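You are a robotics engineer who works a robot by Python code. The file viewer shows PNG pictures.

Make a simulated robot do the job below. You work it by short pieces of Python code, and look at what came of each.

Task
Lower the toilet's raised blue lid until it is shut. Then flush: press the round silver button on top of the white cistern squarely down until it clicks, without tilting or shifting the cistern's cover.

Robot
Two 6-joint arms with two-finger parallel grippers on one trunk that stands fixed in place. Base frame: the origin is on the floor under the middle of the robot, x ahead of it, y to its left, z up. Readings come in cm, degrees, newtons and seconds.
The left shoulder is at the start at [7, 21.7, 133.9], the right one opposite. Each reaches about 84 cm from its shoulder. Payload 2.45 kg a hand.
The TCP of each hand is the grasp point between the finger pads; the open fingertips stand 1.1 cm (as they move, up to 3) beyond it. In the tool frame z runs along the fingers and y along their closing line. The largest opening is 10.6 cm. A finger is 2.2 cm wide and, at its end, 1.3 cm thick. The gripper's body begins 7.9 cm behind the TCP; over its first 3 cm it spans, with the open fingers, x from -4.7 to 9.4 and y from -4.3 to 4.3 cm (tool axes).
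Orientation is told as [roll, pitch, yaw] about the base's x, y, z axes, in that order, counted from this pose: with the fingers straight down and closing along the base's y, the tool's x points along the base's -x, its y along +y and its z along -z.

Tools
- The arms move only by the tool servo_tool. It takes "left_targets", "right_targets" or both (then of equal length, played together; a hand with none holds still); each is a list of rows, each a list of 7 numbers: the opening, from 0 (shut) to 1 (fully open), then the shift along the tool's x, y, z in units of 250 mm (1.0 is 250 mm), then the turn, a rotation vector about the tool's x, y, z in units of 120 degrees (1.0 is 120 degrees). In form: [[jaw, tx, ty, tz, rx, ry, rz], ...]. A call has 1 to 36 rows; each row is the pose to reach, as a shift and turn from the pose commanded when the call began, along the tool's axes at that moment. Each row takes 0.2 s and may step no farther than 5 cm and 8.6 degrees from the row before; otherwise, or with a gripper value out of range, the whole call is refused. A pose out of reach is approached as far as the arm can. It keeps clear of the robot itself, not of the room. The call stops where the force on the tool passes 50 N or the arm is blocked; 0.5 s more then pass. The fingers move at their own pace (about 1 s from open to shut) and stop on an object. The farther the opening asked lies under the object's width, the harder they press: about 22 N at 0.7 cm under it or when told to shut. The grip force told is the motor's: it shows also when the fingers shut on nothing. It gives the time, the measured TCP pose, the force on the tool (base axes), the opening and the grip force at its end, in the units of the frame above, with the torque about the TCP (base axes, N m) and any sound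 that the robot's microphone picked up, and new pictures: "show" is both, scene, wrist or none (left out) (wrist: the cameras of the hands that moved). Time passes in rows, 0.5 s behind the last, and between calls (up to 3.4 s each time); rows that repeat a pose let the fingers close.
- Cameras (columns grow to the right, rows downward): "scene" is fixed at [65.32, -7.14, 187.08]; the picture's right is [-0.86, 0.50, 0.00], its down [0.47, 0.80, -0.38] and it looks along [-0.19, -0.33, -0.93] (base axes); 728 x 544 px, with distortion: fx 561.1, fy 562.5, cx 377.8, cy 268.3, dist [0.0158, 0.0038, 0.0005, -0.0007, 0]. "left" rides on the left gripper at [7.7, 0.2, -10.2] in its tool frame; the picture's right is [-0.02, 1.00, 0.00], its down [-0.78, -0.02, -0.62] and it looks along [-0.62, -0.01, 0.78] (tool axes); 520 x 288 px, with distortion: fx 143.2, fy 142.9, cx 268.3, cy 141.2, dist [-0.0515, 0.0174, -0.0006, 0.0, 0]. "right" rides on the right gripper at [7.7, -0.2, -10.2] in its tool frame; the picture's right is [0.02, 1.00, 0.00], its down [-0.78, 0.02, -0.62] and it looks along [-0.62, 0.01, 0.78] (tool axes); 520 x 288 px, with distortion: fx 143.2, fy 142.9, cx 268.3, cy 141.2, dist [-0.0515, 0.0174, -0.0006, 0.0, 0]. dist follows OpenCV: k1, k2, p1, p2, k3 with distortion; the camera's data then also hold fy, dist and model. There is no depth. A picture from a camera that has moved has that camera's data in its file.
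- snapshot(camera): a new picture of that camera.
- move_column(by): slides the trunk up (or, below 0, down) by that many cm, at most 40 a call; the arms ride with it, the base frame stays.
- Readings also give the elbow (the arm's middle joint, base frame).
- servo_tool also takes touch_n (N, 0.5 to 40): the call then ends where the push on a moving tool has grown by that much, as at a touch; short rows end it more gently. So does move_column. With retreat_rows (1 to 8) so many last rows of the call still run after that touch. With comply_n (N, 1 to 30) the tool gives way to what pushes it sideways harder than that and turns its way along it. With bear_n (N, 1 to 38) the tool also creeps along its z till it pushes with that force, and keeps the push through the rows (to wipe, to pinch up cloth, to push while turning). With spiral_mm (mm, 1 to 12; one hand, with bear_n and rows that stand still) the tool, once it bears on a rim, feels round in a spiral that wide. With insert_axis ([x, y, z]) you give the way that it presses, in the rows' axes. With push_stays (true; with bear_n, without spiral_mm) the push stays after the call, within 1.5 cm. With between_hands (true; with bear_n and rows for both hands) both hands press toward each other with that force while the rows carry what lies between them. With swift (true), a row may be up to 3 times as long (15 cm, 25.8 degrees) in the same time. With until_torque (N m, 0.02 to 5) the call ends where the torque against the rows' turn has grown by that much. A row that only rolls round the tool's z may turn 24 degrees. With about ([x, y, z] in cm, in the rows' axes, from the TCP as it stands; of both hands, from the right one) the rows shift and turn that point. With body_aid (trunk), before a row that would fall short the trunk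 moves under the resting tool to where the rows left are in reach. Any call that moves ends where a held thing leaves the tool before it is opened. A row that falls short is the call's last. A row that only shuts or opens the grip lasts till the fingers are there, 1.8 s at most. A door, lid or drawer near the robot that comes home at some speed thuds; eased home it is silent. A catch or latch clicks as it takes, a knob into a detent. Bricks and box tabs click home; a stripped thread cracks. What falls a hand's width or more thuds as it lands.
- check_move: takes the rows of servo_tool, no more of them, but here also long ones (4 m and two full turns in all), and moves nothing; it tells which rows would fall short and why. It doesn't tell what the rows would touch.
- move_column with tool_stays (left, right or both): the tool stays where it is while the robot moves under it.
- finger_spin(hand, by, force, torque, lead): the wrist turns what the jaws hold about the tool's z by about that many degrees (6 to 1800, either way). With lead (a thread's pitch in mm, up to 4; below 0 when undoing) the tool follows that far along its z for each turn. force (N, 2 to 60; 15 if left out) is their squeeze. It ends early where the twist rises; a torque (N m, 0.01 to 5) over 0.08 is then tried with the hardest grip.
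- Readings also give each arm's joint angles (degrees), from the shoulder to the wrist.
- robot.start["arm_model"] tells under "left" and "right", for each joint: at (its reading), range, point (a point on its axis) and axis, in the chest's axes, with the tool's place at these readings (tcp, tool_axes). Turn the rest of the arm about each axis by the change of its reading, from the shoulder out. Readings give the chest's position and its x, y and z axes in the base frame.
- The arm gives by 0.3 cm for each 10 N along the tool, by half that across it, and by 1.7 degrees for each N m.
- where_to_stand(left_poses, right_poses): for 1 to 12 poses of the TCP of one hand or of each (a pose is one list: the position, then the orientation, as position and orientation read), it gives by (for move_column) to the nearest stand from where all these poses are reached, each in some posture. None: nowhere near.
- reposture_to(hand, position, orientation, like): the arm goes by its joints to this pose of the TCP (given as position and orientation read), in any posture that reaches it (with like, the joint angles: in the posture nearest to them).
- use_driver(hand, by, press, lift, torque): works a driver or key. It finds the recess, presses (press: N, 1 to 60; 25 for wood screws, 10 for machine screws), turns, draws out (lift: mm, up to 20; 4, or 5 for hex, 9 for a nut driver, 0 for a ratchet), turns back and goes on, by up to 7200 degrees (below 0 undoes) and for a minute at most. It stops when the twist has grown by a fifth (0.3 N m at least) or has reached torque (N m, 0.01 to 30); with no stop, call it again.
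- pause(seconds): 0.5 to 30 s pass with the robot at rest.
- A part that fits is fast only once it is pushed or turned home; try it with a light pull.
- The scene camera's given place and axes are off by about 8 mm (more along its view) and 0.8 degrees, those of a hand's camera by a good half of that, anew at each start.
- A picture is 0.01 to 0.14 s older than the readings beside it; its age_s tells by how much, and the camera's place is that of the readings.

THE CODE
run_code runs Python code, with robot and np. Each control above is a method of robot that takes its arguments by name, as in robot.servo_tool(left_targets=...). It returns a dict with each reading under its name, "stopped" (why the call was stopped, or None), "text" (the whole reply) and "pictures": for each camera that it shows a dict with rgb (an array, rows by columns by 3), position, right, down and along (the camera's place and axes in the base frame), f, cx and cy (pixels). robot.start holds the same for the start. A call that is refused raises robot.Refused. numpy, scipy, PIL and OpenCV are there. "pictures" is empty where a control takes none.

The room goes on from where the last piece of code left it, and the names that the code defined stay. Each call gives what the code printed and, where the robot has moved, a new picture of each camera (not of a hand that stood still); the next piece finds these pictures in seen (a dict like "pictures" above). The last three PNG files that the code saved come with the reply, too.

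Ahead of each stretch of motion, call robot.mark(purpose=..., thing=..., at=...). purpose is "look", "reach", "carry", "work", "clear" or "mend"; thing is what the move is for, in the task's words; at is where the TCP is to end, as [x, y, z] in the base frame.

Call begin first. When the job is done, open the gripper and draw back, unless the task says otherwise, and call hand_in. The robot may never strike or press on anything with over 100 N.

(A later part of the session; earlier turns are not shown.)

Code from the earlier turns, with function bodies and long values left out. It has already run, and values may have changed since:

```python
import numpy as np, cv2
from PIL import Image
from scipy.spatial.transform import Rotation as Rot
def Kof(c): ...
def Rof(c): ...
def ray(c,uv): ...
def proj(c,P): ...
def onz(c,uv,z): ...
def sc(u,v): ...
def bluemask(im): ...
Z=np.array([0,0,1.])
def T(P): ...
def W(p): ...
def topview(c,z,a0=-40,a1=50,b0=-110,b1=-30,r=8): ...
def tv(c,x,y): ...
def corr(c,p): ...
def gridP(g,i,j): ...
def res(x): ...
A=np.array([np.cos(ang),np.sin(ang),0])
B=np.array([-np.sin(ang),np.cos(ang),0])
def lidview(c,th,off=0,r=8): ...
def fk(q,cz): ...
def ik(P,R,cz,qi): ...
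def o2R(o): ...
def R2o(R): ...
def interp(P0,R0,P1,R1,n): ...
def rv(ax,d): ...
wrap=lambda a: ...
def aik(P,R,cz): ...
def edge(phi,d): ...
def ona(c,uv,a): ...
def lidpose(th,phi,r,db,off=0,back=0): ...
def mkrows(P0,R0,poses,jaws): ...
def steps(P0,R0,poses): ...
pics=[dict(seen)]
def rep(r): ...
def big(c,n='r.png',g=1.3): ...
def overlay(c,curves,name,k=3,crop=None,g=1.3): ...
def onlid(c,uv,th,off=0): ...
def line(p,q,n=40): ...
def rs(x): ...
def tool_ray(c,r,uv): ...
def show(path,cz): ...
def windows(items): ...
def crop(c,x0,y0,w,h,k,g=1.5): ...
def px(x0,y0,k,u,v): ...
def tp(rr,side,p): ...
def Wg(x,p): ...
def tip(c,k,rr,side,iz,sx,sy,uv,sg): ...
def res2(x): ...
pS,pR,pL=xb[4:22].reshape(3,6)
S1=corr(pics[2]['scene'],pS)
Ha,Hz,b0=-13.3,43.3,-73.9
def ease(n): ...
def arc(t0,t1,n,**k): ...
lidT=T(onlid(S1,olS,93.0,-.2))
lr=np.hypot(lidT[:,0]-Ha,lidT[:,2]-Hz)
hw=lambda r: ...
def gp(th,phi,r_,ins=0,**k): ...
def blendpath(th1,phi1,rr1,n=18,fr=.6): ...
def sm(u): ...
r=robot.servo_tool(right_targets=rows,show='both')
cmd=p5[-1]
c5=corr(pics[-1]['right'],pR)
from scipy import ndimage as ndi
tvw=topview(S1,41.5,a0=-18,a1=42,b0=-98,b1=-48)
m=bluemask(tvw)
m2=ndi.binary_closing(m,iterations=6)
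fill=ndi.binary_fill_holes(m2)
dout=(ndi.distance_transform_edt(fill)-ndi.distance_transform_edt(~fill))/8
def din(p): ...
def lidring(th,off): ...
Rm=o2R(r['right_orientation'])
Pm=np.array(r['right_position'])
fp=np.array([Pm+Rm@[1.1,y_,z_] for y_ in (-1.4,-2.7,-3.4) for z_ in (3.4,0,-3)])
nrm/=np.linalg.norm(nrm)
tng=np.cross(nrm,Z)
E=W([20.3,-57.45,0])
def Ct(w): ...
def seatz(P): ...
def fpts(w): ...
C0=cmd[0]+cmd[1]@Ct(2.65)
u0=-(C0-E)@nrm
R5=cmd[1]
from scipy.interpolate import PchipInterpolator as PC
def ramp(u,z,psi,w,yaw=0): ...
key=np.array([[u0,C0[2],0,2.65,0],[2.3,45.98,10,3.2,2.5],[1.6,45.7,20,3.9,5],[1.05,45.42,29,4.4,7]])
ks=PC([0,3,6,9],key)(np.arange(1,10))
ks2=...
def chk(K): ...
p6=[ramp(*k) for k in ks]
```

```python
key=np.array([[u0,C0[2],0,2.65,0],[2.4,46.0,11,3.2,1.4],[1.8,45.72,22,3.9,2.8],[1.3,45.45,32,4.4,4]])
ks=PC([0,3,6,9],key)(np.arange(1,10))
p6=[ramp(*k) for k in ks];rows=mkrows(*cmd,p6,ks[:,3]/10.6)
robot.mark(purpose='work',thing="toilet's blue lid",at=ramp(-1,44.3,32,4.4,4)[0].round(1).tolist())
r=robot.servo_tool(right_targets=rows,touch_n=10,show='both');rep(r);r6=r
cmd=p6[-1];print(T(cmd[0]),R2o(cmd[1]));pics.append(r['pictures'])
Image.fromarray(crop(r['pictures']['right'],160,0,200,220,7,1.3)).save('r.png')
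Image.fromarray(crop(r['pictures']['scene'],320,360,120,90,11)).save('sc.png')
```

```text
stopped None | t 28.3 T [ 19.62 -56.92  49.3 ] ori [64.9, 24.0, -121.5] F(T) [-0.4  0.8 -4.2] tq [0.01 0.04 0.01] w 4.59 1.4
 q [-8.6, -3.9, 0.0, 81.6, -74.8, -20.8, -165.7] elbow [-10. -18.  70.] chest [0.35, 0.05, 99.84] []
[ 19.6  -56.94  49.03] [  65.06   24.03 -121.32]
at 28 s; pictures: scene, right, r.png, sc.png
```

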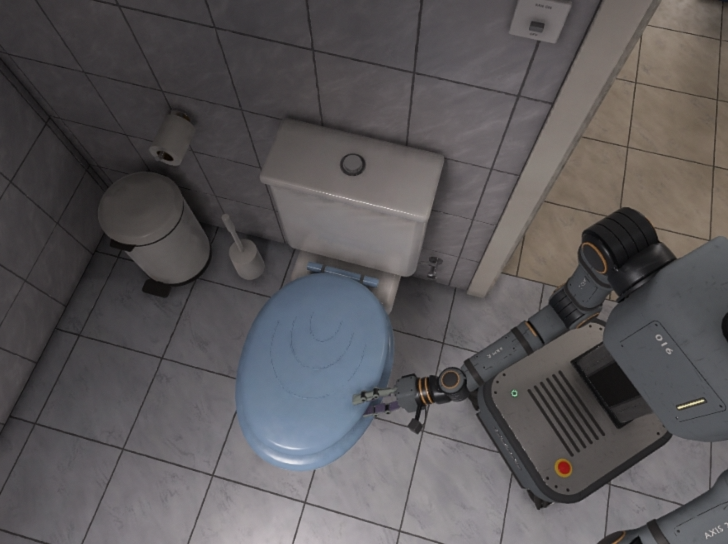

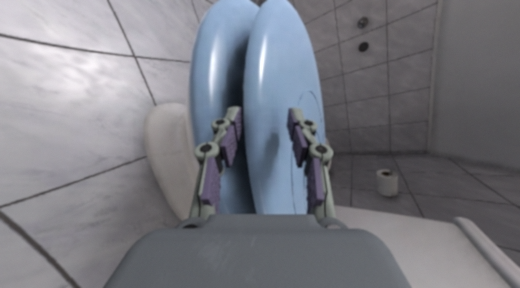

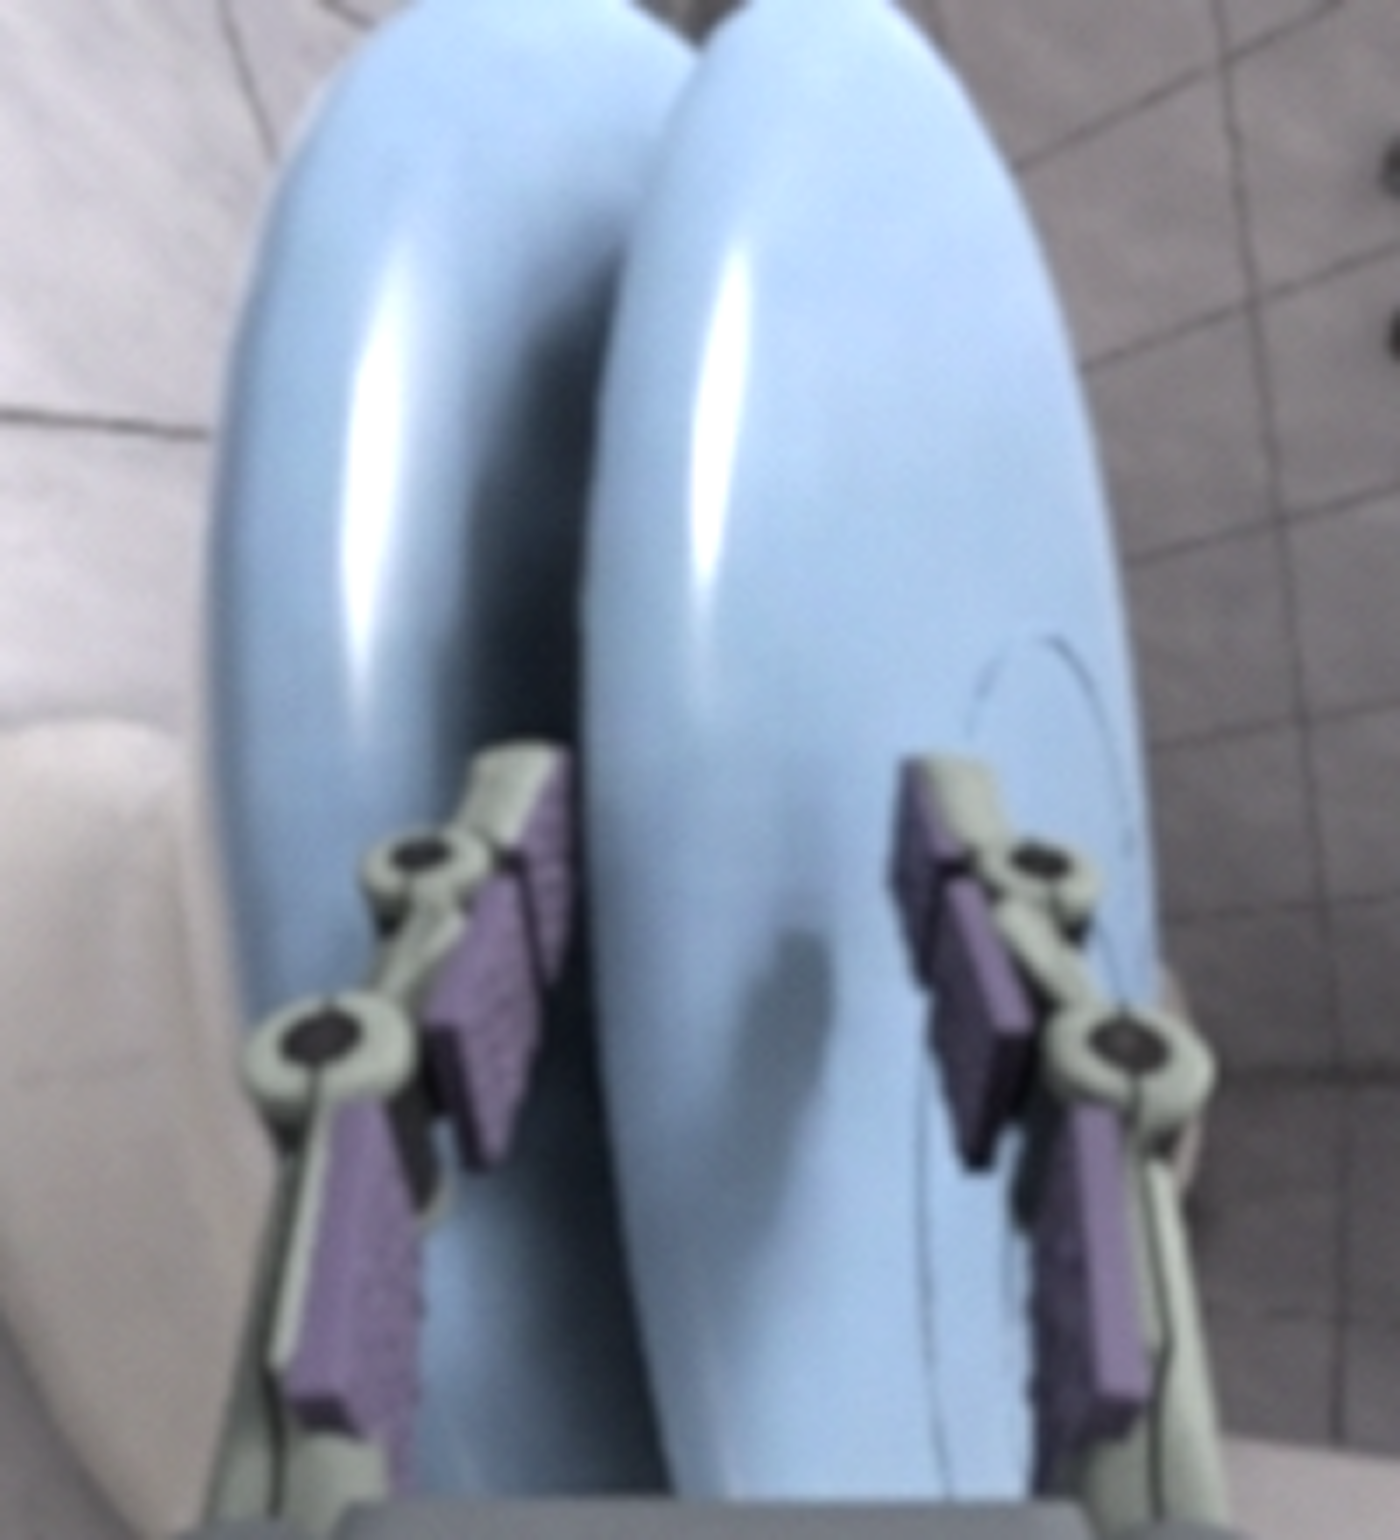

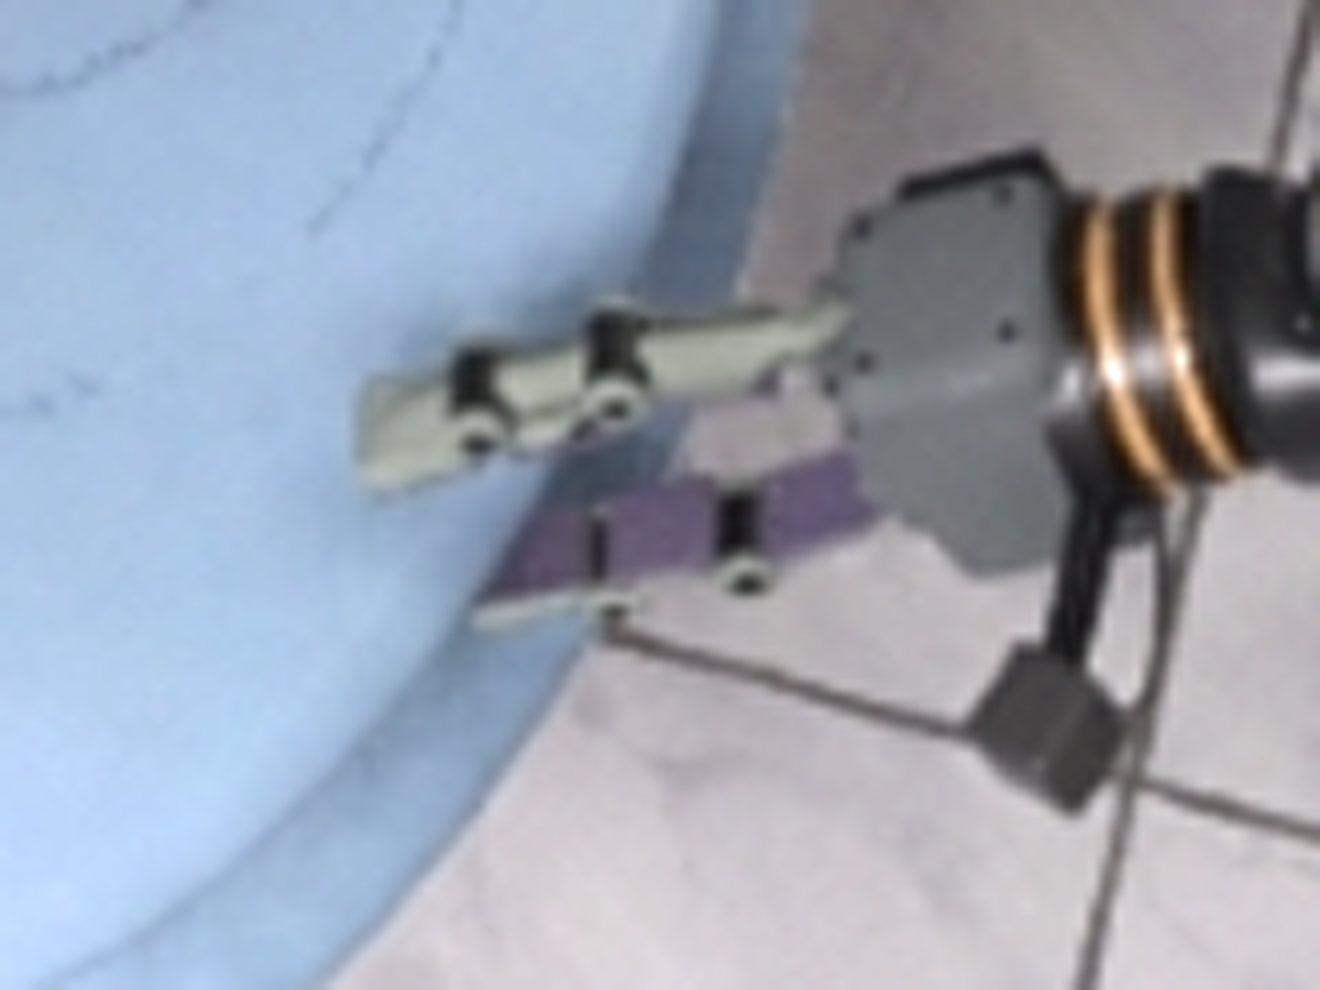

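```python
ks2=np.array([[u,z,32,4.4,4] for u,z in ((1.2,45.22),(1.0,45.05),(.8,44.93),(.6,44.8),(.4,44.68),(.2,44.55),(0,44.42),(-.2,44.28),(-.45,44.12),(-.75,43.98),(-1.2,43.9),(-1.8,43.9))])
p7=[ramp(*k) for k in ks2];rows=mkrows(*cmd,p7,4.4/10.6)
ck=robot.check_move(right_targets=rows)['text'];print(ck)
if 'every row' in ck:
    r=robot.servo_tool(right_targets=rows,touch_n=9,show='both');rep(r);r7=r;print(r['text'][:200],r['text'][-300:])
    print(T(p7[-1][0]));pics.append(r['pictures'])
    Image.fromarray(crop(r['pictures']['right'],160,0,200,220,7,1.3)).save('r.png')
    Image.fromarray(crop(r['pictures']['scene'],320,360,120,90,11)).save('sc.png')
```

```text
every row is in reach
stopped None | t 31.9 T [ 20.21 -54.13  47.74] ori [65.3, 23.8, -121.3] F(T) [ 0.6 -0.1 -0.2] tq [-0.02  0.01  0.  ] w 4.29 0.0
 q [-10.2, -7.5, 0.0, 79.2, -89.8, -20.7, -153.9] elbow [ -9.3 -15.8  70.5] chest [0.25, 0.08, 99.9] ['heard: thud']
t: 31.9
left_position: [63.97, 21.68, 74.98]
left_orientation: [0.1, 0.1, 0.0]
left_force: [0.9, 0.1, 0.3]
left_torque: [-0.02, 0.01, -0.01]
left_grip_width: 10.6
left_grip_force: 0.0
left_joint angle , 0.0, 79.2, -89.8, -20.7, -153.9]
right_elbow: [4.66, -17.79, 70.46]
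right joints allow a turn about the tool's z of: [320.0, -20.0]
trunk travel left (down, up): [-47.1, 46.9]
chest position: [0.25, 0.08, 99.9]
chest axes: [[1.0, 0.0, -0.003], [0.0, 1.0, -0.0001], [0.003, 0.0001, 1.0]]
heard: thud
[ 20.37 -53.94  47.48]
at 32 s; pictures: scene, right, r.png, sc.png
```

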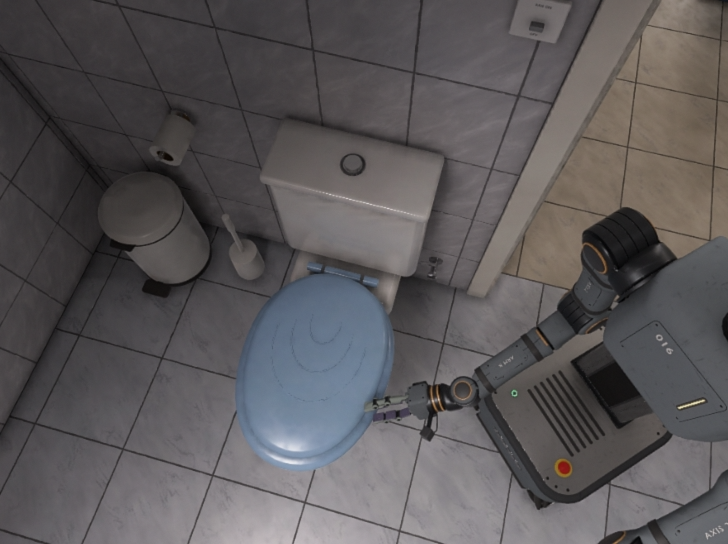

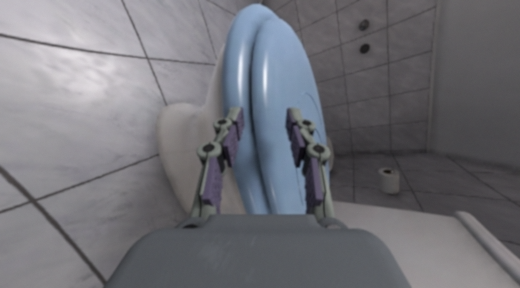

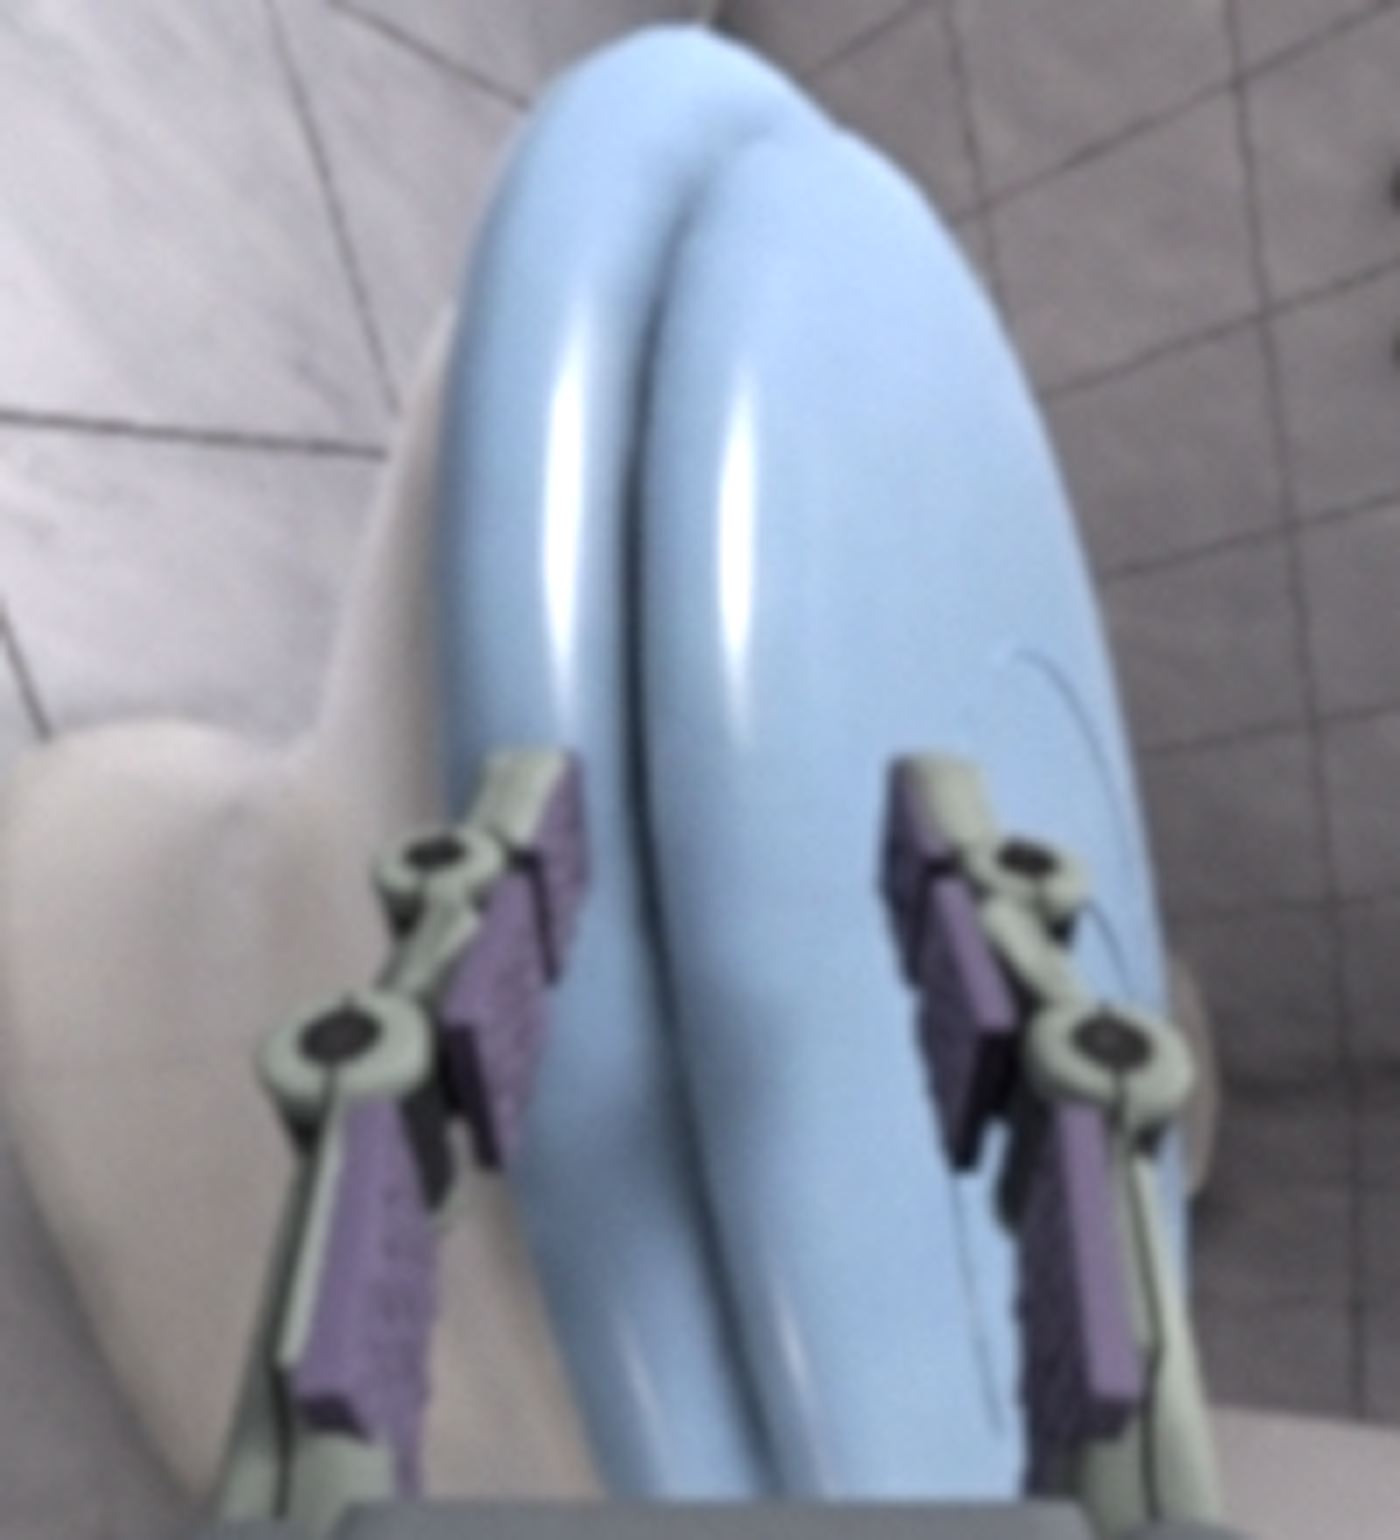

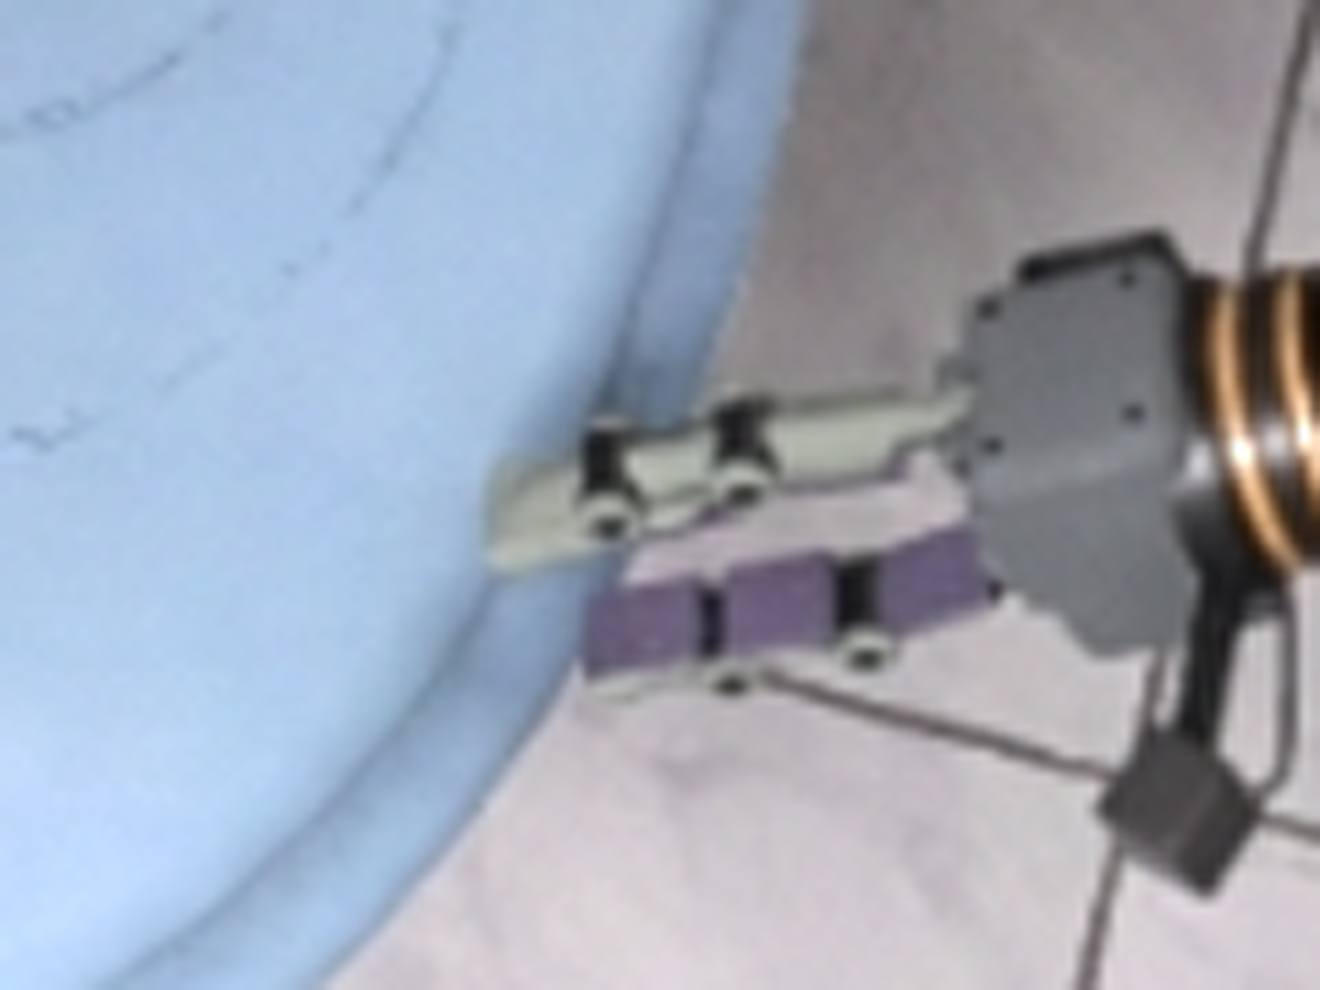

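```python
cmd=p7[-1]
Bt=np.array([-26.22,-73.92,79.18])
def circ(c,rad,z,n=40): t=np.linspace(0,2*np.pi,n,endpoint=False);return W(np.c_[c[0]+rad*np.cos(t),c[1]+rad*np.sin(t),np.full(n,z)])
def bview(c,curves,hw_=24,k=14):
    u,v=proj(c,W(Bt))[0].round().astype(int);im=crop(c,u-hw_,v-hw_,2*hw_,2*hw_,k,1.6)
    for P,col in curves:
        for a_,b_ in (proj(c,P)-[u-hw_,v-hw_]+.5)*k-.5: cv2.circle(im,(int(round(a_)),int(round(b_))),2,col,-1)
    return im
cvs=[(circ(Bt,2.1,Bt[2]),(255,0,0)),(circ(Bt,2.8,Bt[2]-.8),(0,255,0))]
vs=[corr(pics[-1]['scene'],pS)]+[corr(pics[i]['right'],pR) for i in (2,3,4)]
ims=[bview(c,cvs) for c in vs]
Image.fromarray(np.vstack([np.hstack(ims[:2]),np.hstack(ims[2:])])).save('a.png')
def down(deg): x_=np.cos(np.radians(deg))*A+np.sin(np.radians(deg))*B;return np.c_[x_,np.cross(-Z,x_),-Z]
for cz in (124,126,128,130):
    for z in (86,84.5,81):
        o=aik(W([Bt[0],Bt[1],z]),down(0),cz)
        print(cz,z,(o[0][0].round(),T(fk(o[0][0],cz)[2][3]).round(1)) if o else None)
```

```text
124 86 (array([  1.,  71.,   0.,  52.,  74., -79.,  99.]), array([-28.1, -42.3, 114.4]))
124 84.5 (array([  4.,  68.,   0.,  50.,  71., -79.,  97.]), array([-27.3, -42.3, 113.2]))
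124 81 (array([ 10.,  62.,   0.,  43.,  63., -78.,  93.]), array([-25.2, -42.6, 110.9]))
126 86 (array([  5.,  67.,   0.,  49.,  70., -79.,  97.]), array([-27. , -42.4, 114.9]))
126 84.5 (array([  7.,  65.,   0.,  46.,  66., -78.,  95.]), array([-26.2, -42.5, 113.8]))
126 81 (array([ 15.,  59.,   0.,  37.,  59., -76.,  90.]), array([-23.7, -43. , 112. ]))
128 86 (array([  8.,  64.,   0.,  45.,  65., -78.,  94.]), array([-25.9, -42.5, 115.5]))
128 84.5 (array([ 11.,  61.,   0.,  41.,  62., -77.,  92.]), array([-24.8, -42.7, 114.7]))
128 81 (array([ 20.,  56.,   0.,  30.,  54., -74.,  86.]), array([-21.8, -43.7, 113.5]))
130 86 (array([ 12.,  61.,   0.,  40.,  61., -77.,  92.]), array([-24.5, -42.8, 116.4]))
130 84.5 (array([ 16.,  58.,   0.,  36.,  58., -75.,  89.]), array([-23.2, -43.2, 115.8]))
130 81 None
at 32 s; pictures: a.png
```

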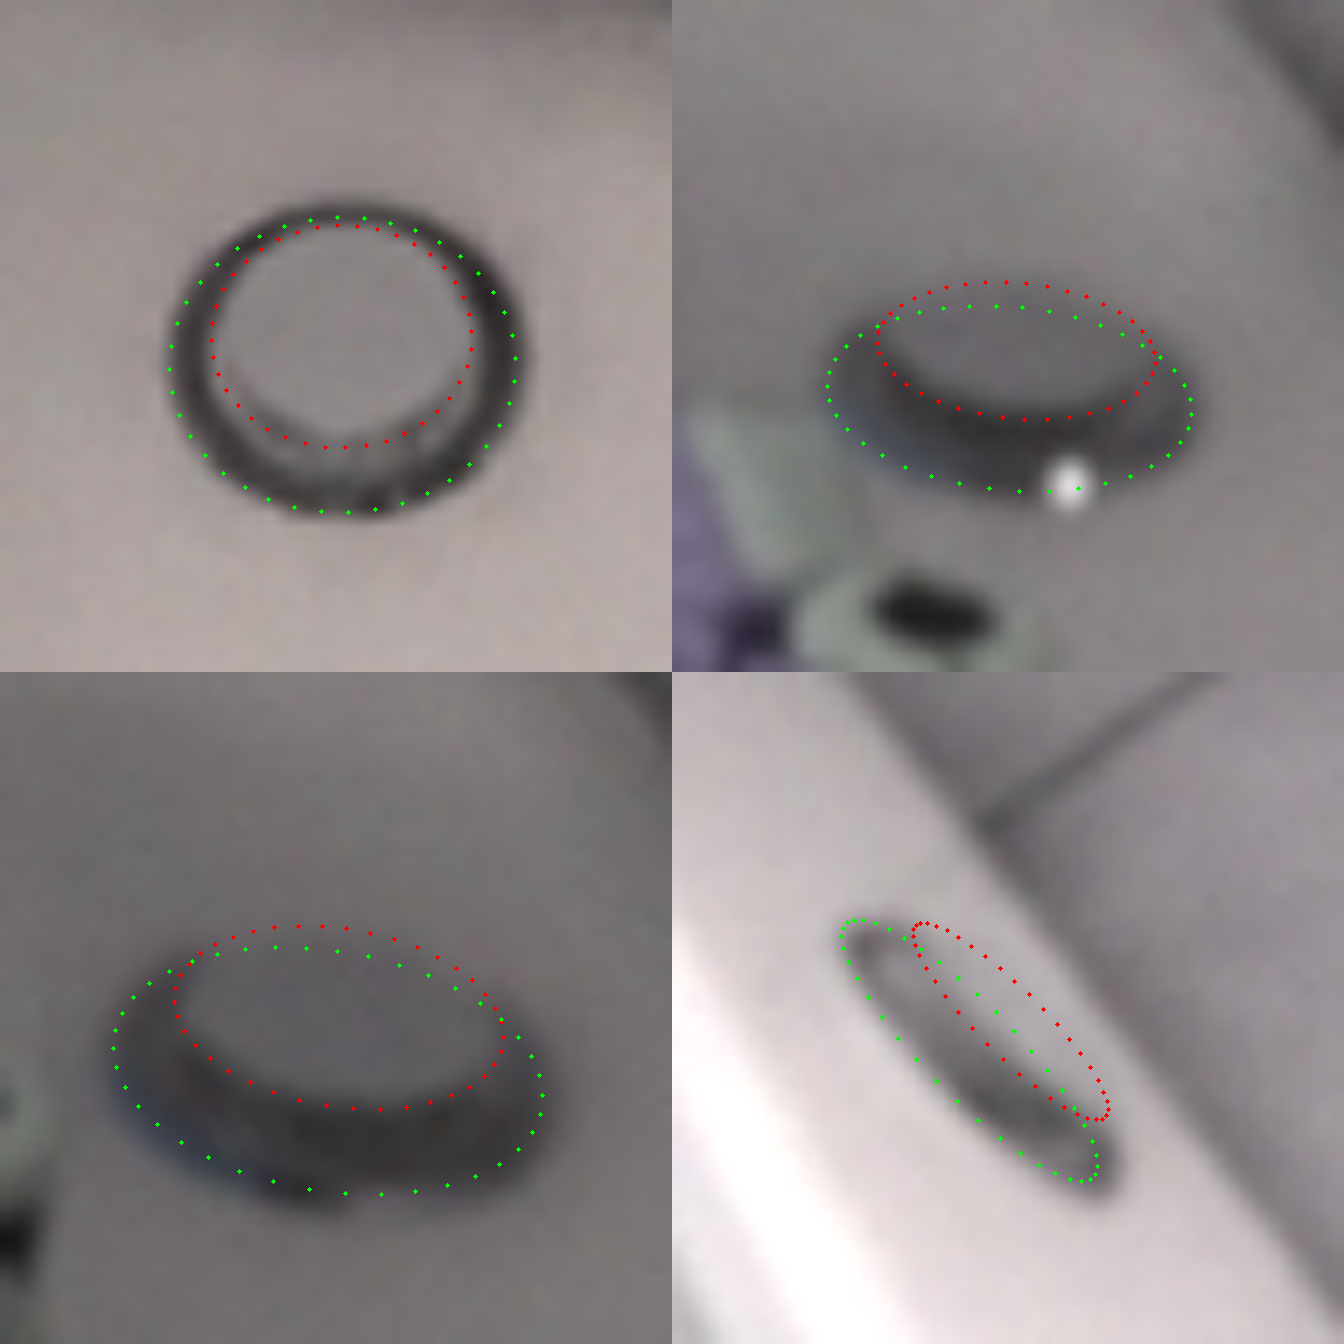

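```python
Bt=np.array([-26.25,-73.9,79.25])
Pa=cmd[0]+[0,0,28];Ra=cmd[1];Pb=W([Bt[0],Bt[1],84.3]);print(T(Ra.T))
def bez(ps,t):
    ps=[np.array(p,float) for p in ps]
    while len(ps)>1: ps=[(1-t)*a+t*b for a,b in zip(ps,ps[1:])]
    return ps[0]
def way(deg,n=22,rate=1.25):
    rvv=Rot.from_matrix(down(deg)@Ra.T).as_rotvec()
    ts=np.arange(1,n+1)/n
    return [(bez([Pa,W([10,-61,84]),W([-12,-72,89]),Pb],e),Rot.from_rotvec(rvv*min(1,t*rate)).as_matrix()@Ra) for e,t in zip(ease(n),ts)]
for deg in (-110,0):
    pp=way(deg);print(deg,steps(Pa,Ra,pp).max(0));show(pp,127.9)
```

```text
[[ 0.89  0.21  0.41]
 [-0.26 -0.5   0.83]
 [ 0.38 -0.84 -0.39]]
-110 [3.45 6.9 ]
[ 19.7 -54.4  76. ] [ 0.32 -0.85 -0.43] (array([ -10.,   -8.,    0.,   81.,  -78.,  -25., -160.]), 12, [[-9.0, -16.0, 98.0], [13.0, -36.0, 85.0]])
[ 18.8 -55.   76.7] [ 0.25 -0.84 -0.47] (array([ -10.,   -8.,    0.,   84.,  -68.,  -30., -166.]), 6, [[-9.0, -16.0, 98.0], [13.0, -37.0, 87.0]])
[ 17.6 -55.7  77.5] [ 0.19 -0.83 -0.52] (array([  -9.,   -8.,    0.,   87.,  -59.,  -35., -169.]), 3, [[-9.0, -16.0, 98.0], [13.0, -38.0, 89.0]])
[ 16.2 -56.6  78.4] [ 0.14 -0.81 -0.57] (array([  -9.,   -6.,    0.,   91.,  -51.,  -42., -171.]), 1, [[-9.0, -17.0, 98.0], [13.0, -39.0, 91.0]])
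[ 14.4 -57.7  79.4] [ 0.09 -0.78 -0.62] (array([  -8.,   -3.,    0.,   94.,  -44.,  -49., -171.]), 1, [[-10.0, -18.0, 98.0], [12.0, -41.0, 93.0]])
[ 12.3 -58.9  80.4] [ 0.04 -0.75 -0.67] (array([  -8.,    1.,    0.,   97.,  -36.,  -56., -169.]), 3, [[-11.0, -20.0, 98.0], [11.0, -43.0, 95.0]])
[ 10.  -60.2  81.4] [-0.   -0.7  -0.71] (array([  -7.,    6.,    0.,  100.,  -28.,  -63., -166.]), 6, [[-13.0, -22.0, 98.0], [10.0, -45.0, 97.0]])
[  7.4 -61.6  82.4] [-0.03 -0.65 -0.76] (array([  -6.,   13.,    0.,  101.,  -19.,  -70., -162.]), 10, [[-15.0, -25.0, 99.0], [8.0, -47.0, 99.0]])
[  4.5 -63.   83.3] [-0.06 -0.59 -0.8 ] (array([  -6.,   22.,    0.,  102.,   -9.,  -75., -156.]), 16, [[-18.0, -28.0, 100.0], [6.0, -50.0, 101.0]])
[  1.6 -64.4  84.2] [-0.08 -0.53 -0.84] (array([  -5.,   31.,    0.,  102.,    2.,  -79., -149.]), 23, [[-21.0, -31.0, 102.0], [3.0, -53.0, 102.0]])
[ -1.5 -65.9  84.8] [-0.1  -0.47 -0.88] (array([  -6.,   40.,    0.,  101.,   14.,  -80., -142.]), 30, [[-23.0, -34.0, 105.0], [1.0, -56.0, 104.0]])
[ -4.6 -67.2  85.4] [-0.1  -0.4  -0.91] (array([  -7.,   49.,    0.,   98.,   26.,  -78., -137.]), 35, [[-26.0, -36.0, 108.0], [-2.0, -59.0, 105.0]])
[ -7.7 -68.5  85.8] [-0.1  -0.33 -0.94] (array([  -8.,   56.,    0.,   94.,   37.,  -76., -134.]), 38, [[-27.0, -38.0, 111.0], [-5.0, -61.0, 106.0]])
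[-10.7 -69.7  86. ] [-0.09 -0.25 -0.96] (array([  -9.,   62.,    0.,   88.,   47.,  -74., -133.]), 39, [[-28.0, -39.0, 114.0], [-9.0, -64.0, 107.0]])
[-13.6 -70.7  86.1] [-0.08 -0.18 -0.98] (array([  -8.,   65.,    0.,   81.,   56.,  -73., -134.]), 38, [[-29.0, -40.0, 115.0], [-12.0, -67.0, 107.0]])
[-16.2 -71.6  86. ] [-0.05 -0.11 -0.99] (array([  -5.,   65.,    0.,   74.,   62.,  -74., -137.]), 35, [[-28.0, -41.0, 115.0], [-15.0, -69.0, 108.0]])
[-18.6 -72.3  85.9] [-0.02 -0.04 -1.  ] (array([  -0.,   64.,    0.,   64.,   64.,  -77., -141.]), 31, [[-27.0, -41.0, 115.0], [-18.0, -71.0, 108.0]])
[-20.8 -72.8  85.6] [ 0.  0. -1.] (array([   5.,   63.,    0.,   56.,   64.,  -79., -145.]), 27, [[-26.0, -42.0, 115.0], [-21.0, -73.0, 107.0]])
[-22.7 -73.3  85.3] [ 0.  0. -1.] (array([   6.,   63.,    0.,   52.,   64.,  -79., -149.]), 23, [[-26.0, -42.0, 115.0], [-23.0, -73.0, 107.0]])
[-24.2 -73.6  84.9] [ 0.  0. -1.] (array([   8.,   62.,    0.,   48.,   64.,  -78., -153.]), 19, [[-26.0, -42.0, 115.0], [-24.0, -74.0, 107.0]])
[-25.4 -73.8  84.6] [ 0.  0. -1.] (array([  10.,   62.,    0.,   44.,   63.,  -77., -156.]), 16, [[-25.0, -42.0, 115.0], [-25.0, -74.0, 106.0]])
[-26.3 -73.9  84.3] [ 0.  0. -1.] (array([  11.,   61.,    0.,   41.,   62.,  -77., -158.]), 14, [[-25.0, -43.0, 115.0], [-26.0, -74.0, 106.0]])
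0 [3.45 3.83]
[ 19.7 -54.4  76. ] [ 0.37 -0.82 -0.45] (array([ -11.,   -6.,    0.,   83.,  -69.,  -22., -173.]), -1, [[-10.0, -16.0, 98.0], [12.0, -37.0, 86.0]])
[ 18.8 -55.   76.7] [ 0.36 -0.79 -0.5 ] (array([-11.,  -5.,   0.,  87., -51., -25., 170.]), 2, [[-11.0, -16.0, 98.0], [11.0, -38.0, 88.0]])
[ 17.6 -55.7  77.5] [ 0.34 -0.75 -0.56] (array([-12.,  -2.,   0.,  92., -37., -30., 159.]), 13, [[-12.0, -17.0, 98.0], [10.0, -39.0, 90.0]])
[ 16.2 -56.6  78.4] [ 0.33 -0.72 -0.62] (array([-12.,   2.,   0.,  96., -26., -37., 152.]), 20, [[-13.0, -19.0, 98.0], [9.0, -41.0, 92.0]])
[ 14.4 -57.7  79.4] [ 0.31 -0.68 -0.67] (array([-12.,   7.,   0.,  99., -17., -43., 148.]), 24, [[-15.0, -20.0, 98.0], [8.0, -43.0, 94.0]])
[ 12.3 -58.9  80.4] [ 0.29 -0.64 -0.71] (array([-12.,  13.,   0., 102.,  -8., -50., 147.]), 25, [[-17.0, -23.0, 99.0], [6.0, -45.0, 96.0]])
[ 10.  -60.2  81.4] [ 0.27 -0.59 -0.76] (array([-12.,  21.,   0., 104.,   1., -55., 147.]), 25, [[-20.0, -26.0, 100.0], [4.0, -47.0, 98.0]])
[  7.4 -61.6  82.4] [ 0.25 -0.54 -0.8 ] (array([-12.,  30.,   0., 105.,  10., -58., 148.]), 24, [[-23.0, -29.0, 102.0], [2.0, -50.0, 100.0]])
[  4.5 -63.   83.3] [ 0.23 -0.49 -0.84] (array([-13.,  39.,   0., 104.,  20., -60., 150.]), 22, [[-25.0, -32.0, 105.0], [-0.0, -52.0, 102.0]])
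[  1.6 -64.4  84.2] [ 0.2  -0.44 -0.87] (array([-14.,  49.,   0., 103.,  31., -60., 151.]), 21, [[-28.0, -35.0, 108.0], [-3.0, -55.0, 103.0]])
[ -1.5 -65.9  84.8] [ 0.18 -0.39 -0.9 ] (array([-16.,  58.,   0., 100.,  42., -58., 150.]), 22, [[-29.0, -37.0, 112.0], [-5.0, -57.0, 104.0]])
[ -4.6 -67.2  85.4] [ 0.15 -0.33 -0.93] (array([-18.,  65.,   0.,  97.,  52., -56., 146.]), 26, [[-30.0, -39.0, 115.0], [-8.0, -60.0, 106.0]])
[ -7.7 -68.5  85.8] [ 0.13 -0.27 -0.95] (array([-19.,  70.,   0.,  92.,  62., -55., 141.]), 31, [[-31.0, -40.0, 118.0], [-10.0, -63.0, 106.0]])
[-10.7 -69.7  86. ] [ 0.1  -0.22 -0.97] (array([-18.,  72.,   0.,  86.,  69., -58., 133.]), 39, [[-30.0, -40.0, 118.0], [-13.0, -65.0, 107.0]])
[-13.6 -70.7  86.1] [ 0.07 -0.16 -0.98] (array([-14.,  71.,   0.,  79.,  72., -63., 125.]), 47, [[-30.0, -40.0, 118.0], [-15.0, -67.0, 107.0]])
[-16.2 -71.6  86. ] [ 0.05 -0.1  -0.99] (array([ -8.,  68.,   0.,  72.,  71., -69., 118.]), 46, [[-29.0, -41.0, 117.0], [-17.0, -69.0, 108.0]])
[-18.6 -72.3  85.9] [ 0.02 -0.04 -1.  ] (array([ -1.,  65.,   0.,  64.,  68., -76., 111.]), 39, [[-27.0, -41.0, 115.0], [-19.0, -71.0, 108.0]])
[-20.8 -72.8  85.6] [-0.  0. -1.] (array([  5.,  63.,   0.,  56.,  64., -79., 105.]), 36, [[-26.0, -42.0, 115.0], [-21.0, -73.0, 107.0]])
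[-22.7 -73.3  85.3] [-0.  0. -1.] (array([  6.,  63.,   0.,  52.,  64., -79., 101.]), 36, [[-26.0, -42.0, 115.0], [-23.0, -73.0, 107.0]])
[-24.2 -73.6  84.9] [-0.  0. -1.] (array([  8.,  62.,   0.,  48.,  64., -78.,  97.]), 37, [[-26.0, -42.0, 115.0], [-24.0, -74.0, 107.0]])
[-25.4 -73.8  84.6] [-0.  0. -1.] (array([ 10.,  62.,   0.,  44.,  63., -78.,  94.]), 37, [[-25.0, -42.0, 115.0], [-25.0, -74.0, 106.0]])
[-26.3 -73.9  84.3] [-0.  0. -1.] (array([ 11.,  61.,   0.,  41.,  62., -77.,  92.]), 38, [[-25.0, -43.0, 115.0], [-26.0, -74.0, 106.0]])
at 32 s; pictures: none, as the robot has not moved
```

```python
DEG=-112
def way(deg,n=21,rate=1.2):
    rvv=Rot.from_matrix(down(deg)@Ra.T).as_rotvec()
    ts=np.arange(1,n+1)/n
    return [(bez([Pa,W([11,-76,81]),W([-7,-81,87]),Pb],e),Rot.from_rotvec(rvv*min(1,t*rate)).as_matrix()@Ra@rv([0,0,1],12*np.sin(np.pi*min(1,t*2)))) for e,t in zip(ease(n),ts)]
pp=way(DEG);print(steps(Pa,Ra,pp).max(0));show(pp,127.9)
print('cam',T(pp[-1][0]+pp[-1][1]@[9.4,0,-10]),[T(pp[-1][0]+pp[-1][1]@[x_,y_,-8])[0].round(1) for x_ in (-4.7,9.4) for y_ in (-4.3,4.3)])
print(robot.where_to_stand(right_poses=[[*W([Bt[0],Bt[1],z]).tolist(),*R2o(down(DEG)).tolist()] for z in (84.3,80.8)])['text'])
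```

```text
[ 3.39 10.02]
[ 19.8 -55.3  75.8] [ 0.31 -0.85 -0.43] (array([  -8.,   -7.,    0.,   79.,  -78.,  -25., -156.]), 16, [[-9.0, -17.0, 98.0], [13.0, -37.0, 85.0]])
[ 18.9 -57.1  76.3] [ 0.25 -0.84 -0.47] (array([  -6.,   -6.,    0.,   80.,  -66.,  -30., -158.]), 14, [[-8.0, -18.0, 98.0], [13.0, -39.0, 87.0]])
[ 17.8 -59.3  76.9] [ 0.19 -0.83 -0.52] (array([  -4.,   -3.,    0.,   81.,  -56.,  -35., -158.]), 14, [[-8.0, -20.0, 98.0], [14.0, -41.0, 88.0]])
[ 16.3 -61.6  77.6] [ 0.13 -0.81 -0.57] (array([  -1.,   -0.,    0.,   82.,  -47.,  -41., -157.]), 15, [[-9.0, -22.0, 98.0], [13.0, -44.0, 90.0]])
[ 14.6 -64.   78.4] [ 0.08 -0.78 -0.62] (array([   1.,    4.,    0.,   82.,  -38.,  -47., -156.]), 16, [[-9.0, -24.0, 98.0], [13.0, -47.0, 92.0]])
[ 12.7 -66.5  79.2] [ 0.03 -0.75 -0.67] (array([   4.,    8.,    0.,   82.,  -30.,  -53., -155.]), 17, [[-10.0, -27.0, 99.0], [12.0, -50.0, 94.0]])
[ 10.4 -68.8  80.1] [-0.01 -0.7  -0.71] (array([   7.,   13.,    0.,   81.,  -21.,  -58., -154.]), 18, [[-11.0, -30.0, 100.0], [11.0, -54.0, 96.0]])
[  7.9 -70.9  81. ] [-0.04 -0.65 -0.76] (array([   9.,   19.,    0.,   80.,  -13.,  -62., -154.]), 18, [[-12.0, -32.0, 101.0], [9.0, -57.0, 97.0]])
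[  5.2 -72.7  81.8] [-0.07 -0.59 -0.8 ] (array([  11.,   24.,    0.,   78.,   -5.,  -66., -155.]), 17, [[-13.0, -34.0, 102.0], [7.0, -60.0, 99.0]])
[  2.3 -74.2  82.6] [-0.09 -0.53 -0.84] (array([  13.,   29.,    0.,   76.,    3.,  -69., -156.]), 16, [[-15.0, -37.0, 103.0], [4.0, -63.0, 101.0]])
[ -0.8 -75.4  83.3] [-0.1  -0.46 -0.88] (array([  14.,   34.,    0.,   74.,   11.,  -72., -155.]), 17, [[-16.0, -38.0, 105.0], [1.0, -65.0, 102.0]])
[ -3.9 -76.2  83.9] [-0.11 -0.39 -0.91] (array([  15.,   39.,    0.,   71.,   19.,  -74., -153.]), 19, [[-17.0, -40.0, 106.0], [-2.0, -68.0, 104.0]])
[ -7.1 -76.7  84.4] [-0.11 -0.32 -0.94] (array([  15.,   43.,    0.,   67.,   27.,  -75., -151.]), 21, [[-19.0, -41.0, 108.0], [-5.0, -70.0, 105.0]])
[-10.3 -76.9  84.7] [-0.1  -0.25 -0.96] (array([  16.,   47.,    0.,   63.,   34.,  -77., -150.]), 22, [[-20.0, -42.0, 109.0], [-8.0, -72.0, 106.0]])
[-13.3 -76.8  84.9] [-0.08 -0.18 -0.98] (array([  17.,   51.,    0.,   58.,   40.,  -78., -150.]), 22, [[-21.0, -42.0, 111.0], [-12.0, -73.0, 106.0]])
[-16.2 -76.5  85. ] [-0.05 -0.1  -0.99] (array([  18.,   53.,    0.,   52.,   45.,  -79., -150.]), 22, [[-21.0, -43.0, 112.0], [-15.0, -74.0, 107.0]])
[-18.9 -76.   84.9] [-0.02 -0.03 -1.  ] (array([  21.,   55.,    0.,   45.,   49.,  -80., -152.]), 20, [[-21.0, -44.0, 113.0], [-19.0, -75.0, 107.0]])
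[-21.3 -75.5  84.8] [ 0. -0. -1.] (array([  21.,   56.,    0.,   40.,   52.,  -81., -153.]), 19, [[-22.0, -44.0, 114.0], [-21.0, -75.0, 107.0]])
[-23.4 -74.9  84.6] [ 0. -0. -1.] (array([  17.,   58.,    0.,   41.,   56.,  -79., -154.]), 18, [[-23.0, -43.0, 114.0], [-23.0, -75.0, 106.0]])
[-25.  -74.3  84.5] [ 0. -0. -1.] (array([  14.,   60.,    0.,   41.,   59.,  -78., -155.]), 17, [[-24.0, -43.0, 114.0], [-25.0, -74.0, 106.0]])
[-26.3 -73.9  84.3] [ 0. -0. -1.] (array([  11.,   61.,    0.,   41.,   62.,  -77., -156.]), 16, [[-25.0, -43.0, 115.0], [-26.0, -74.0, 106.0]])
cam [-29.77 -82.62  94.3 ] [np.float64(-20.5), np.float64(-28.5), np.float64(-25.8), np.float64(-33.8)]
by: -10.0
at 32 s; pictures: scene
```

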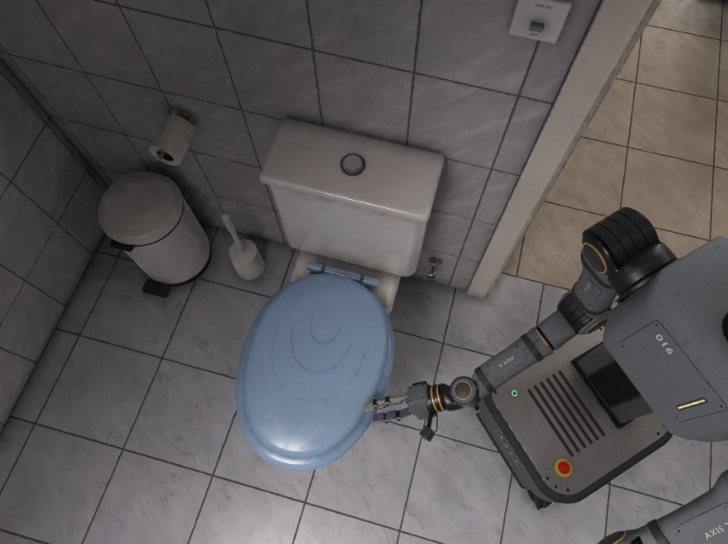

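```python
DEG=-110
robot.mark(purpose='clear',thing="toilet's blue lid",at=Pa.round(1).tolist())
r=robot.move_column(by=28);rep(r)
Pa=np.array(r['right_position'])-[0,0,.15];Ra=o2R(r['right_orientation'])
def way(deg,n=23,rate=1.15):
    rvv=Rot.from_matrix(down(deg)@Ra.T).as_rotvec()
    ts=np.arange(1,n+1)/n
    return [(bez([Pa,W([11,-76,81]),W([-7,-80,87]),Pb],e),Rot.from_rotvec(rvv*min(1,t*rate)).as_matrix()@Ra@rv([0,0,1],8*np.sin(np.pi*min(1,t*2)))) for e,t in zip(ease(n),ts)]
p8=way(DEG);print(steps(Pa,Ra,p8).max(0))
rows=mkrows(Pa,Ra,p8,np.clip(np.linspace(.4,-.3,len(p8)),0,1))
ck=robot.check_move(right_targets=rows+mkrows(Pa,Ra,[(Pb-[0,0,3.8],down(DEG))],0))['text'];print(ck)
if 'every row' in ck and r['stopped'] is None:
    robot.mark(purpose='reach',thing='round silver button on the cistern',at=Pb.round(1).tolist())
    r=robot.servo_tool(right_targets=rows,show='both');rep(r);r8=r
    cmd=p8[-1];pics.append(r['pictures'])
    c8=corr(r['pictures']['right'],pR);Pm=np.array(r['right_position']);Rm=o2R(r['right_orientation'])
    cvs2=cvs+[(np.array([Pm+Rm@[x_,y_,3.4] for x_ in (-1.1,1.1) for y_ in (-1.3,0,1.3)]),(255,255,0))]
    Image.fromarray(np.hstack([bview(c8,cvs2,48,8),bview(corr(r['pictures']['scene'],pS),cvs2,48,8)])).save('a.png')
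```

```text
stopped None | t 35.9 T [ 20.35 -54.13  75.56] ori [65.3, 23.9, -121.3] F(T) [-0.4  0.  -0.9] tq [ 0.02 -0.01 -0.01] w 4.29 0.0
 q [-10.2, -7.5, 0.0, 79.0, -90.3, -20.7, -153.3] elbow [ -9.4 -15.9  98.4] chest [0.44, 0.07, 127.87] []
[3.06 7.86]
every row is in reach
stopped None | t 41.8 T [-26.16 -73.9   84.49] ori [0.1, -0.1, 115.3] F(T) [ 0.9  0.6 -1. ] tq [0.03 0.01 0.  ] w 0.0 17.2
 q [8.1, 62.9, 0.0, 44.3, 64.7, -77.0, -156.1] elbow [-26.  -42.4 114.8] chest [0.4, -0.18, 127.81] []
at 42 s; pictures: scene, right, left, a.png
```

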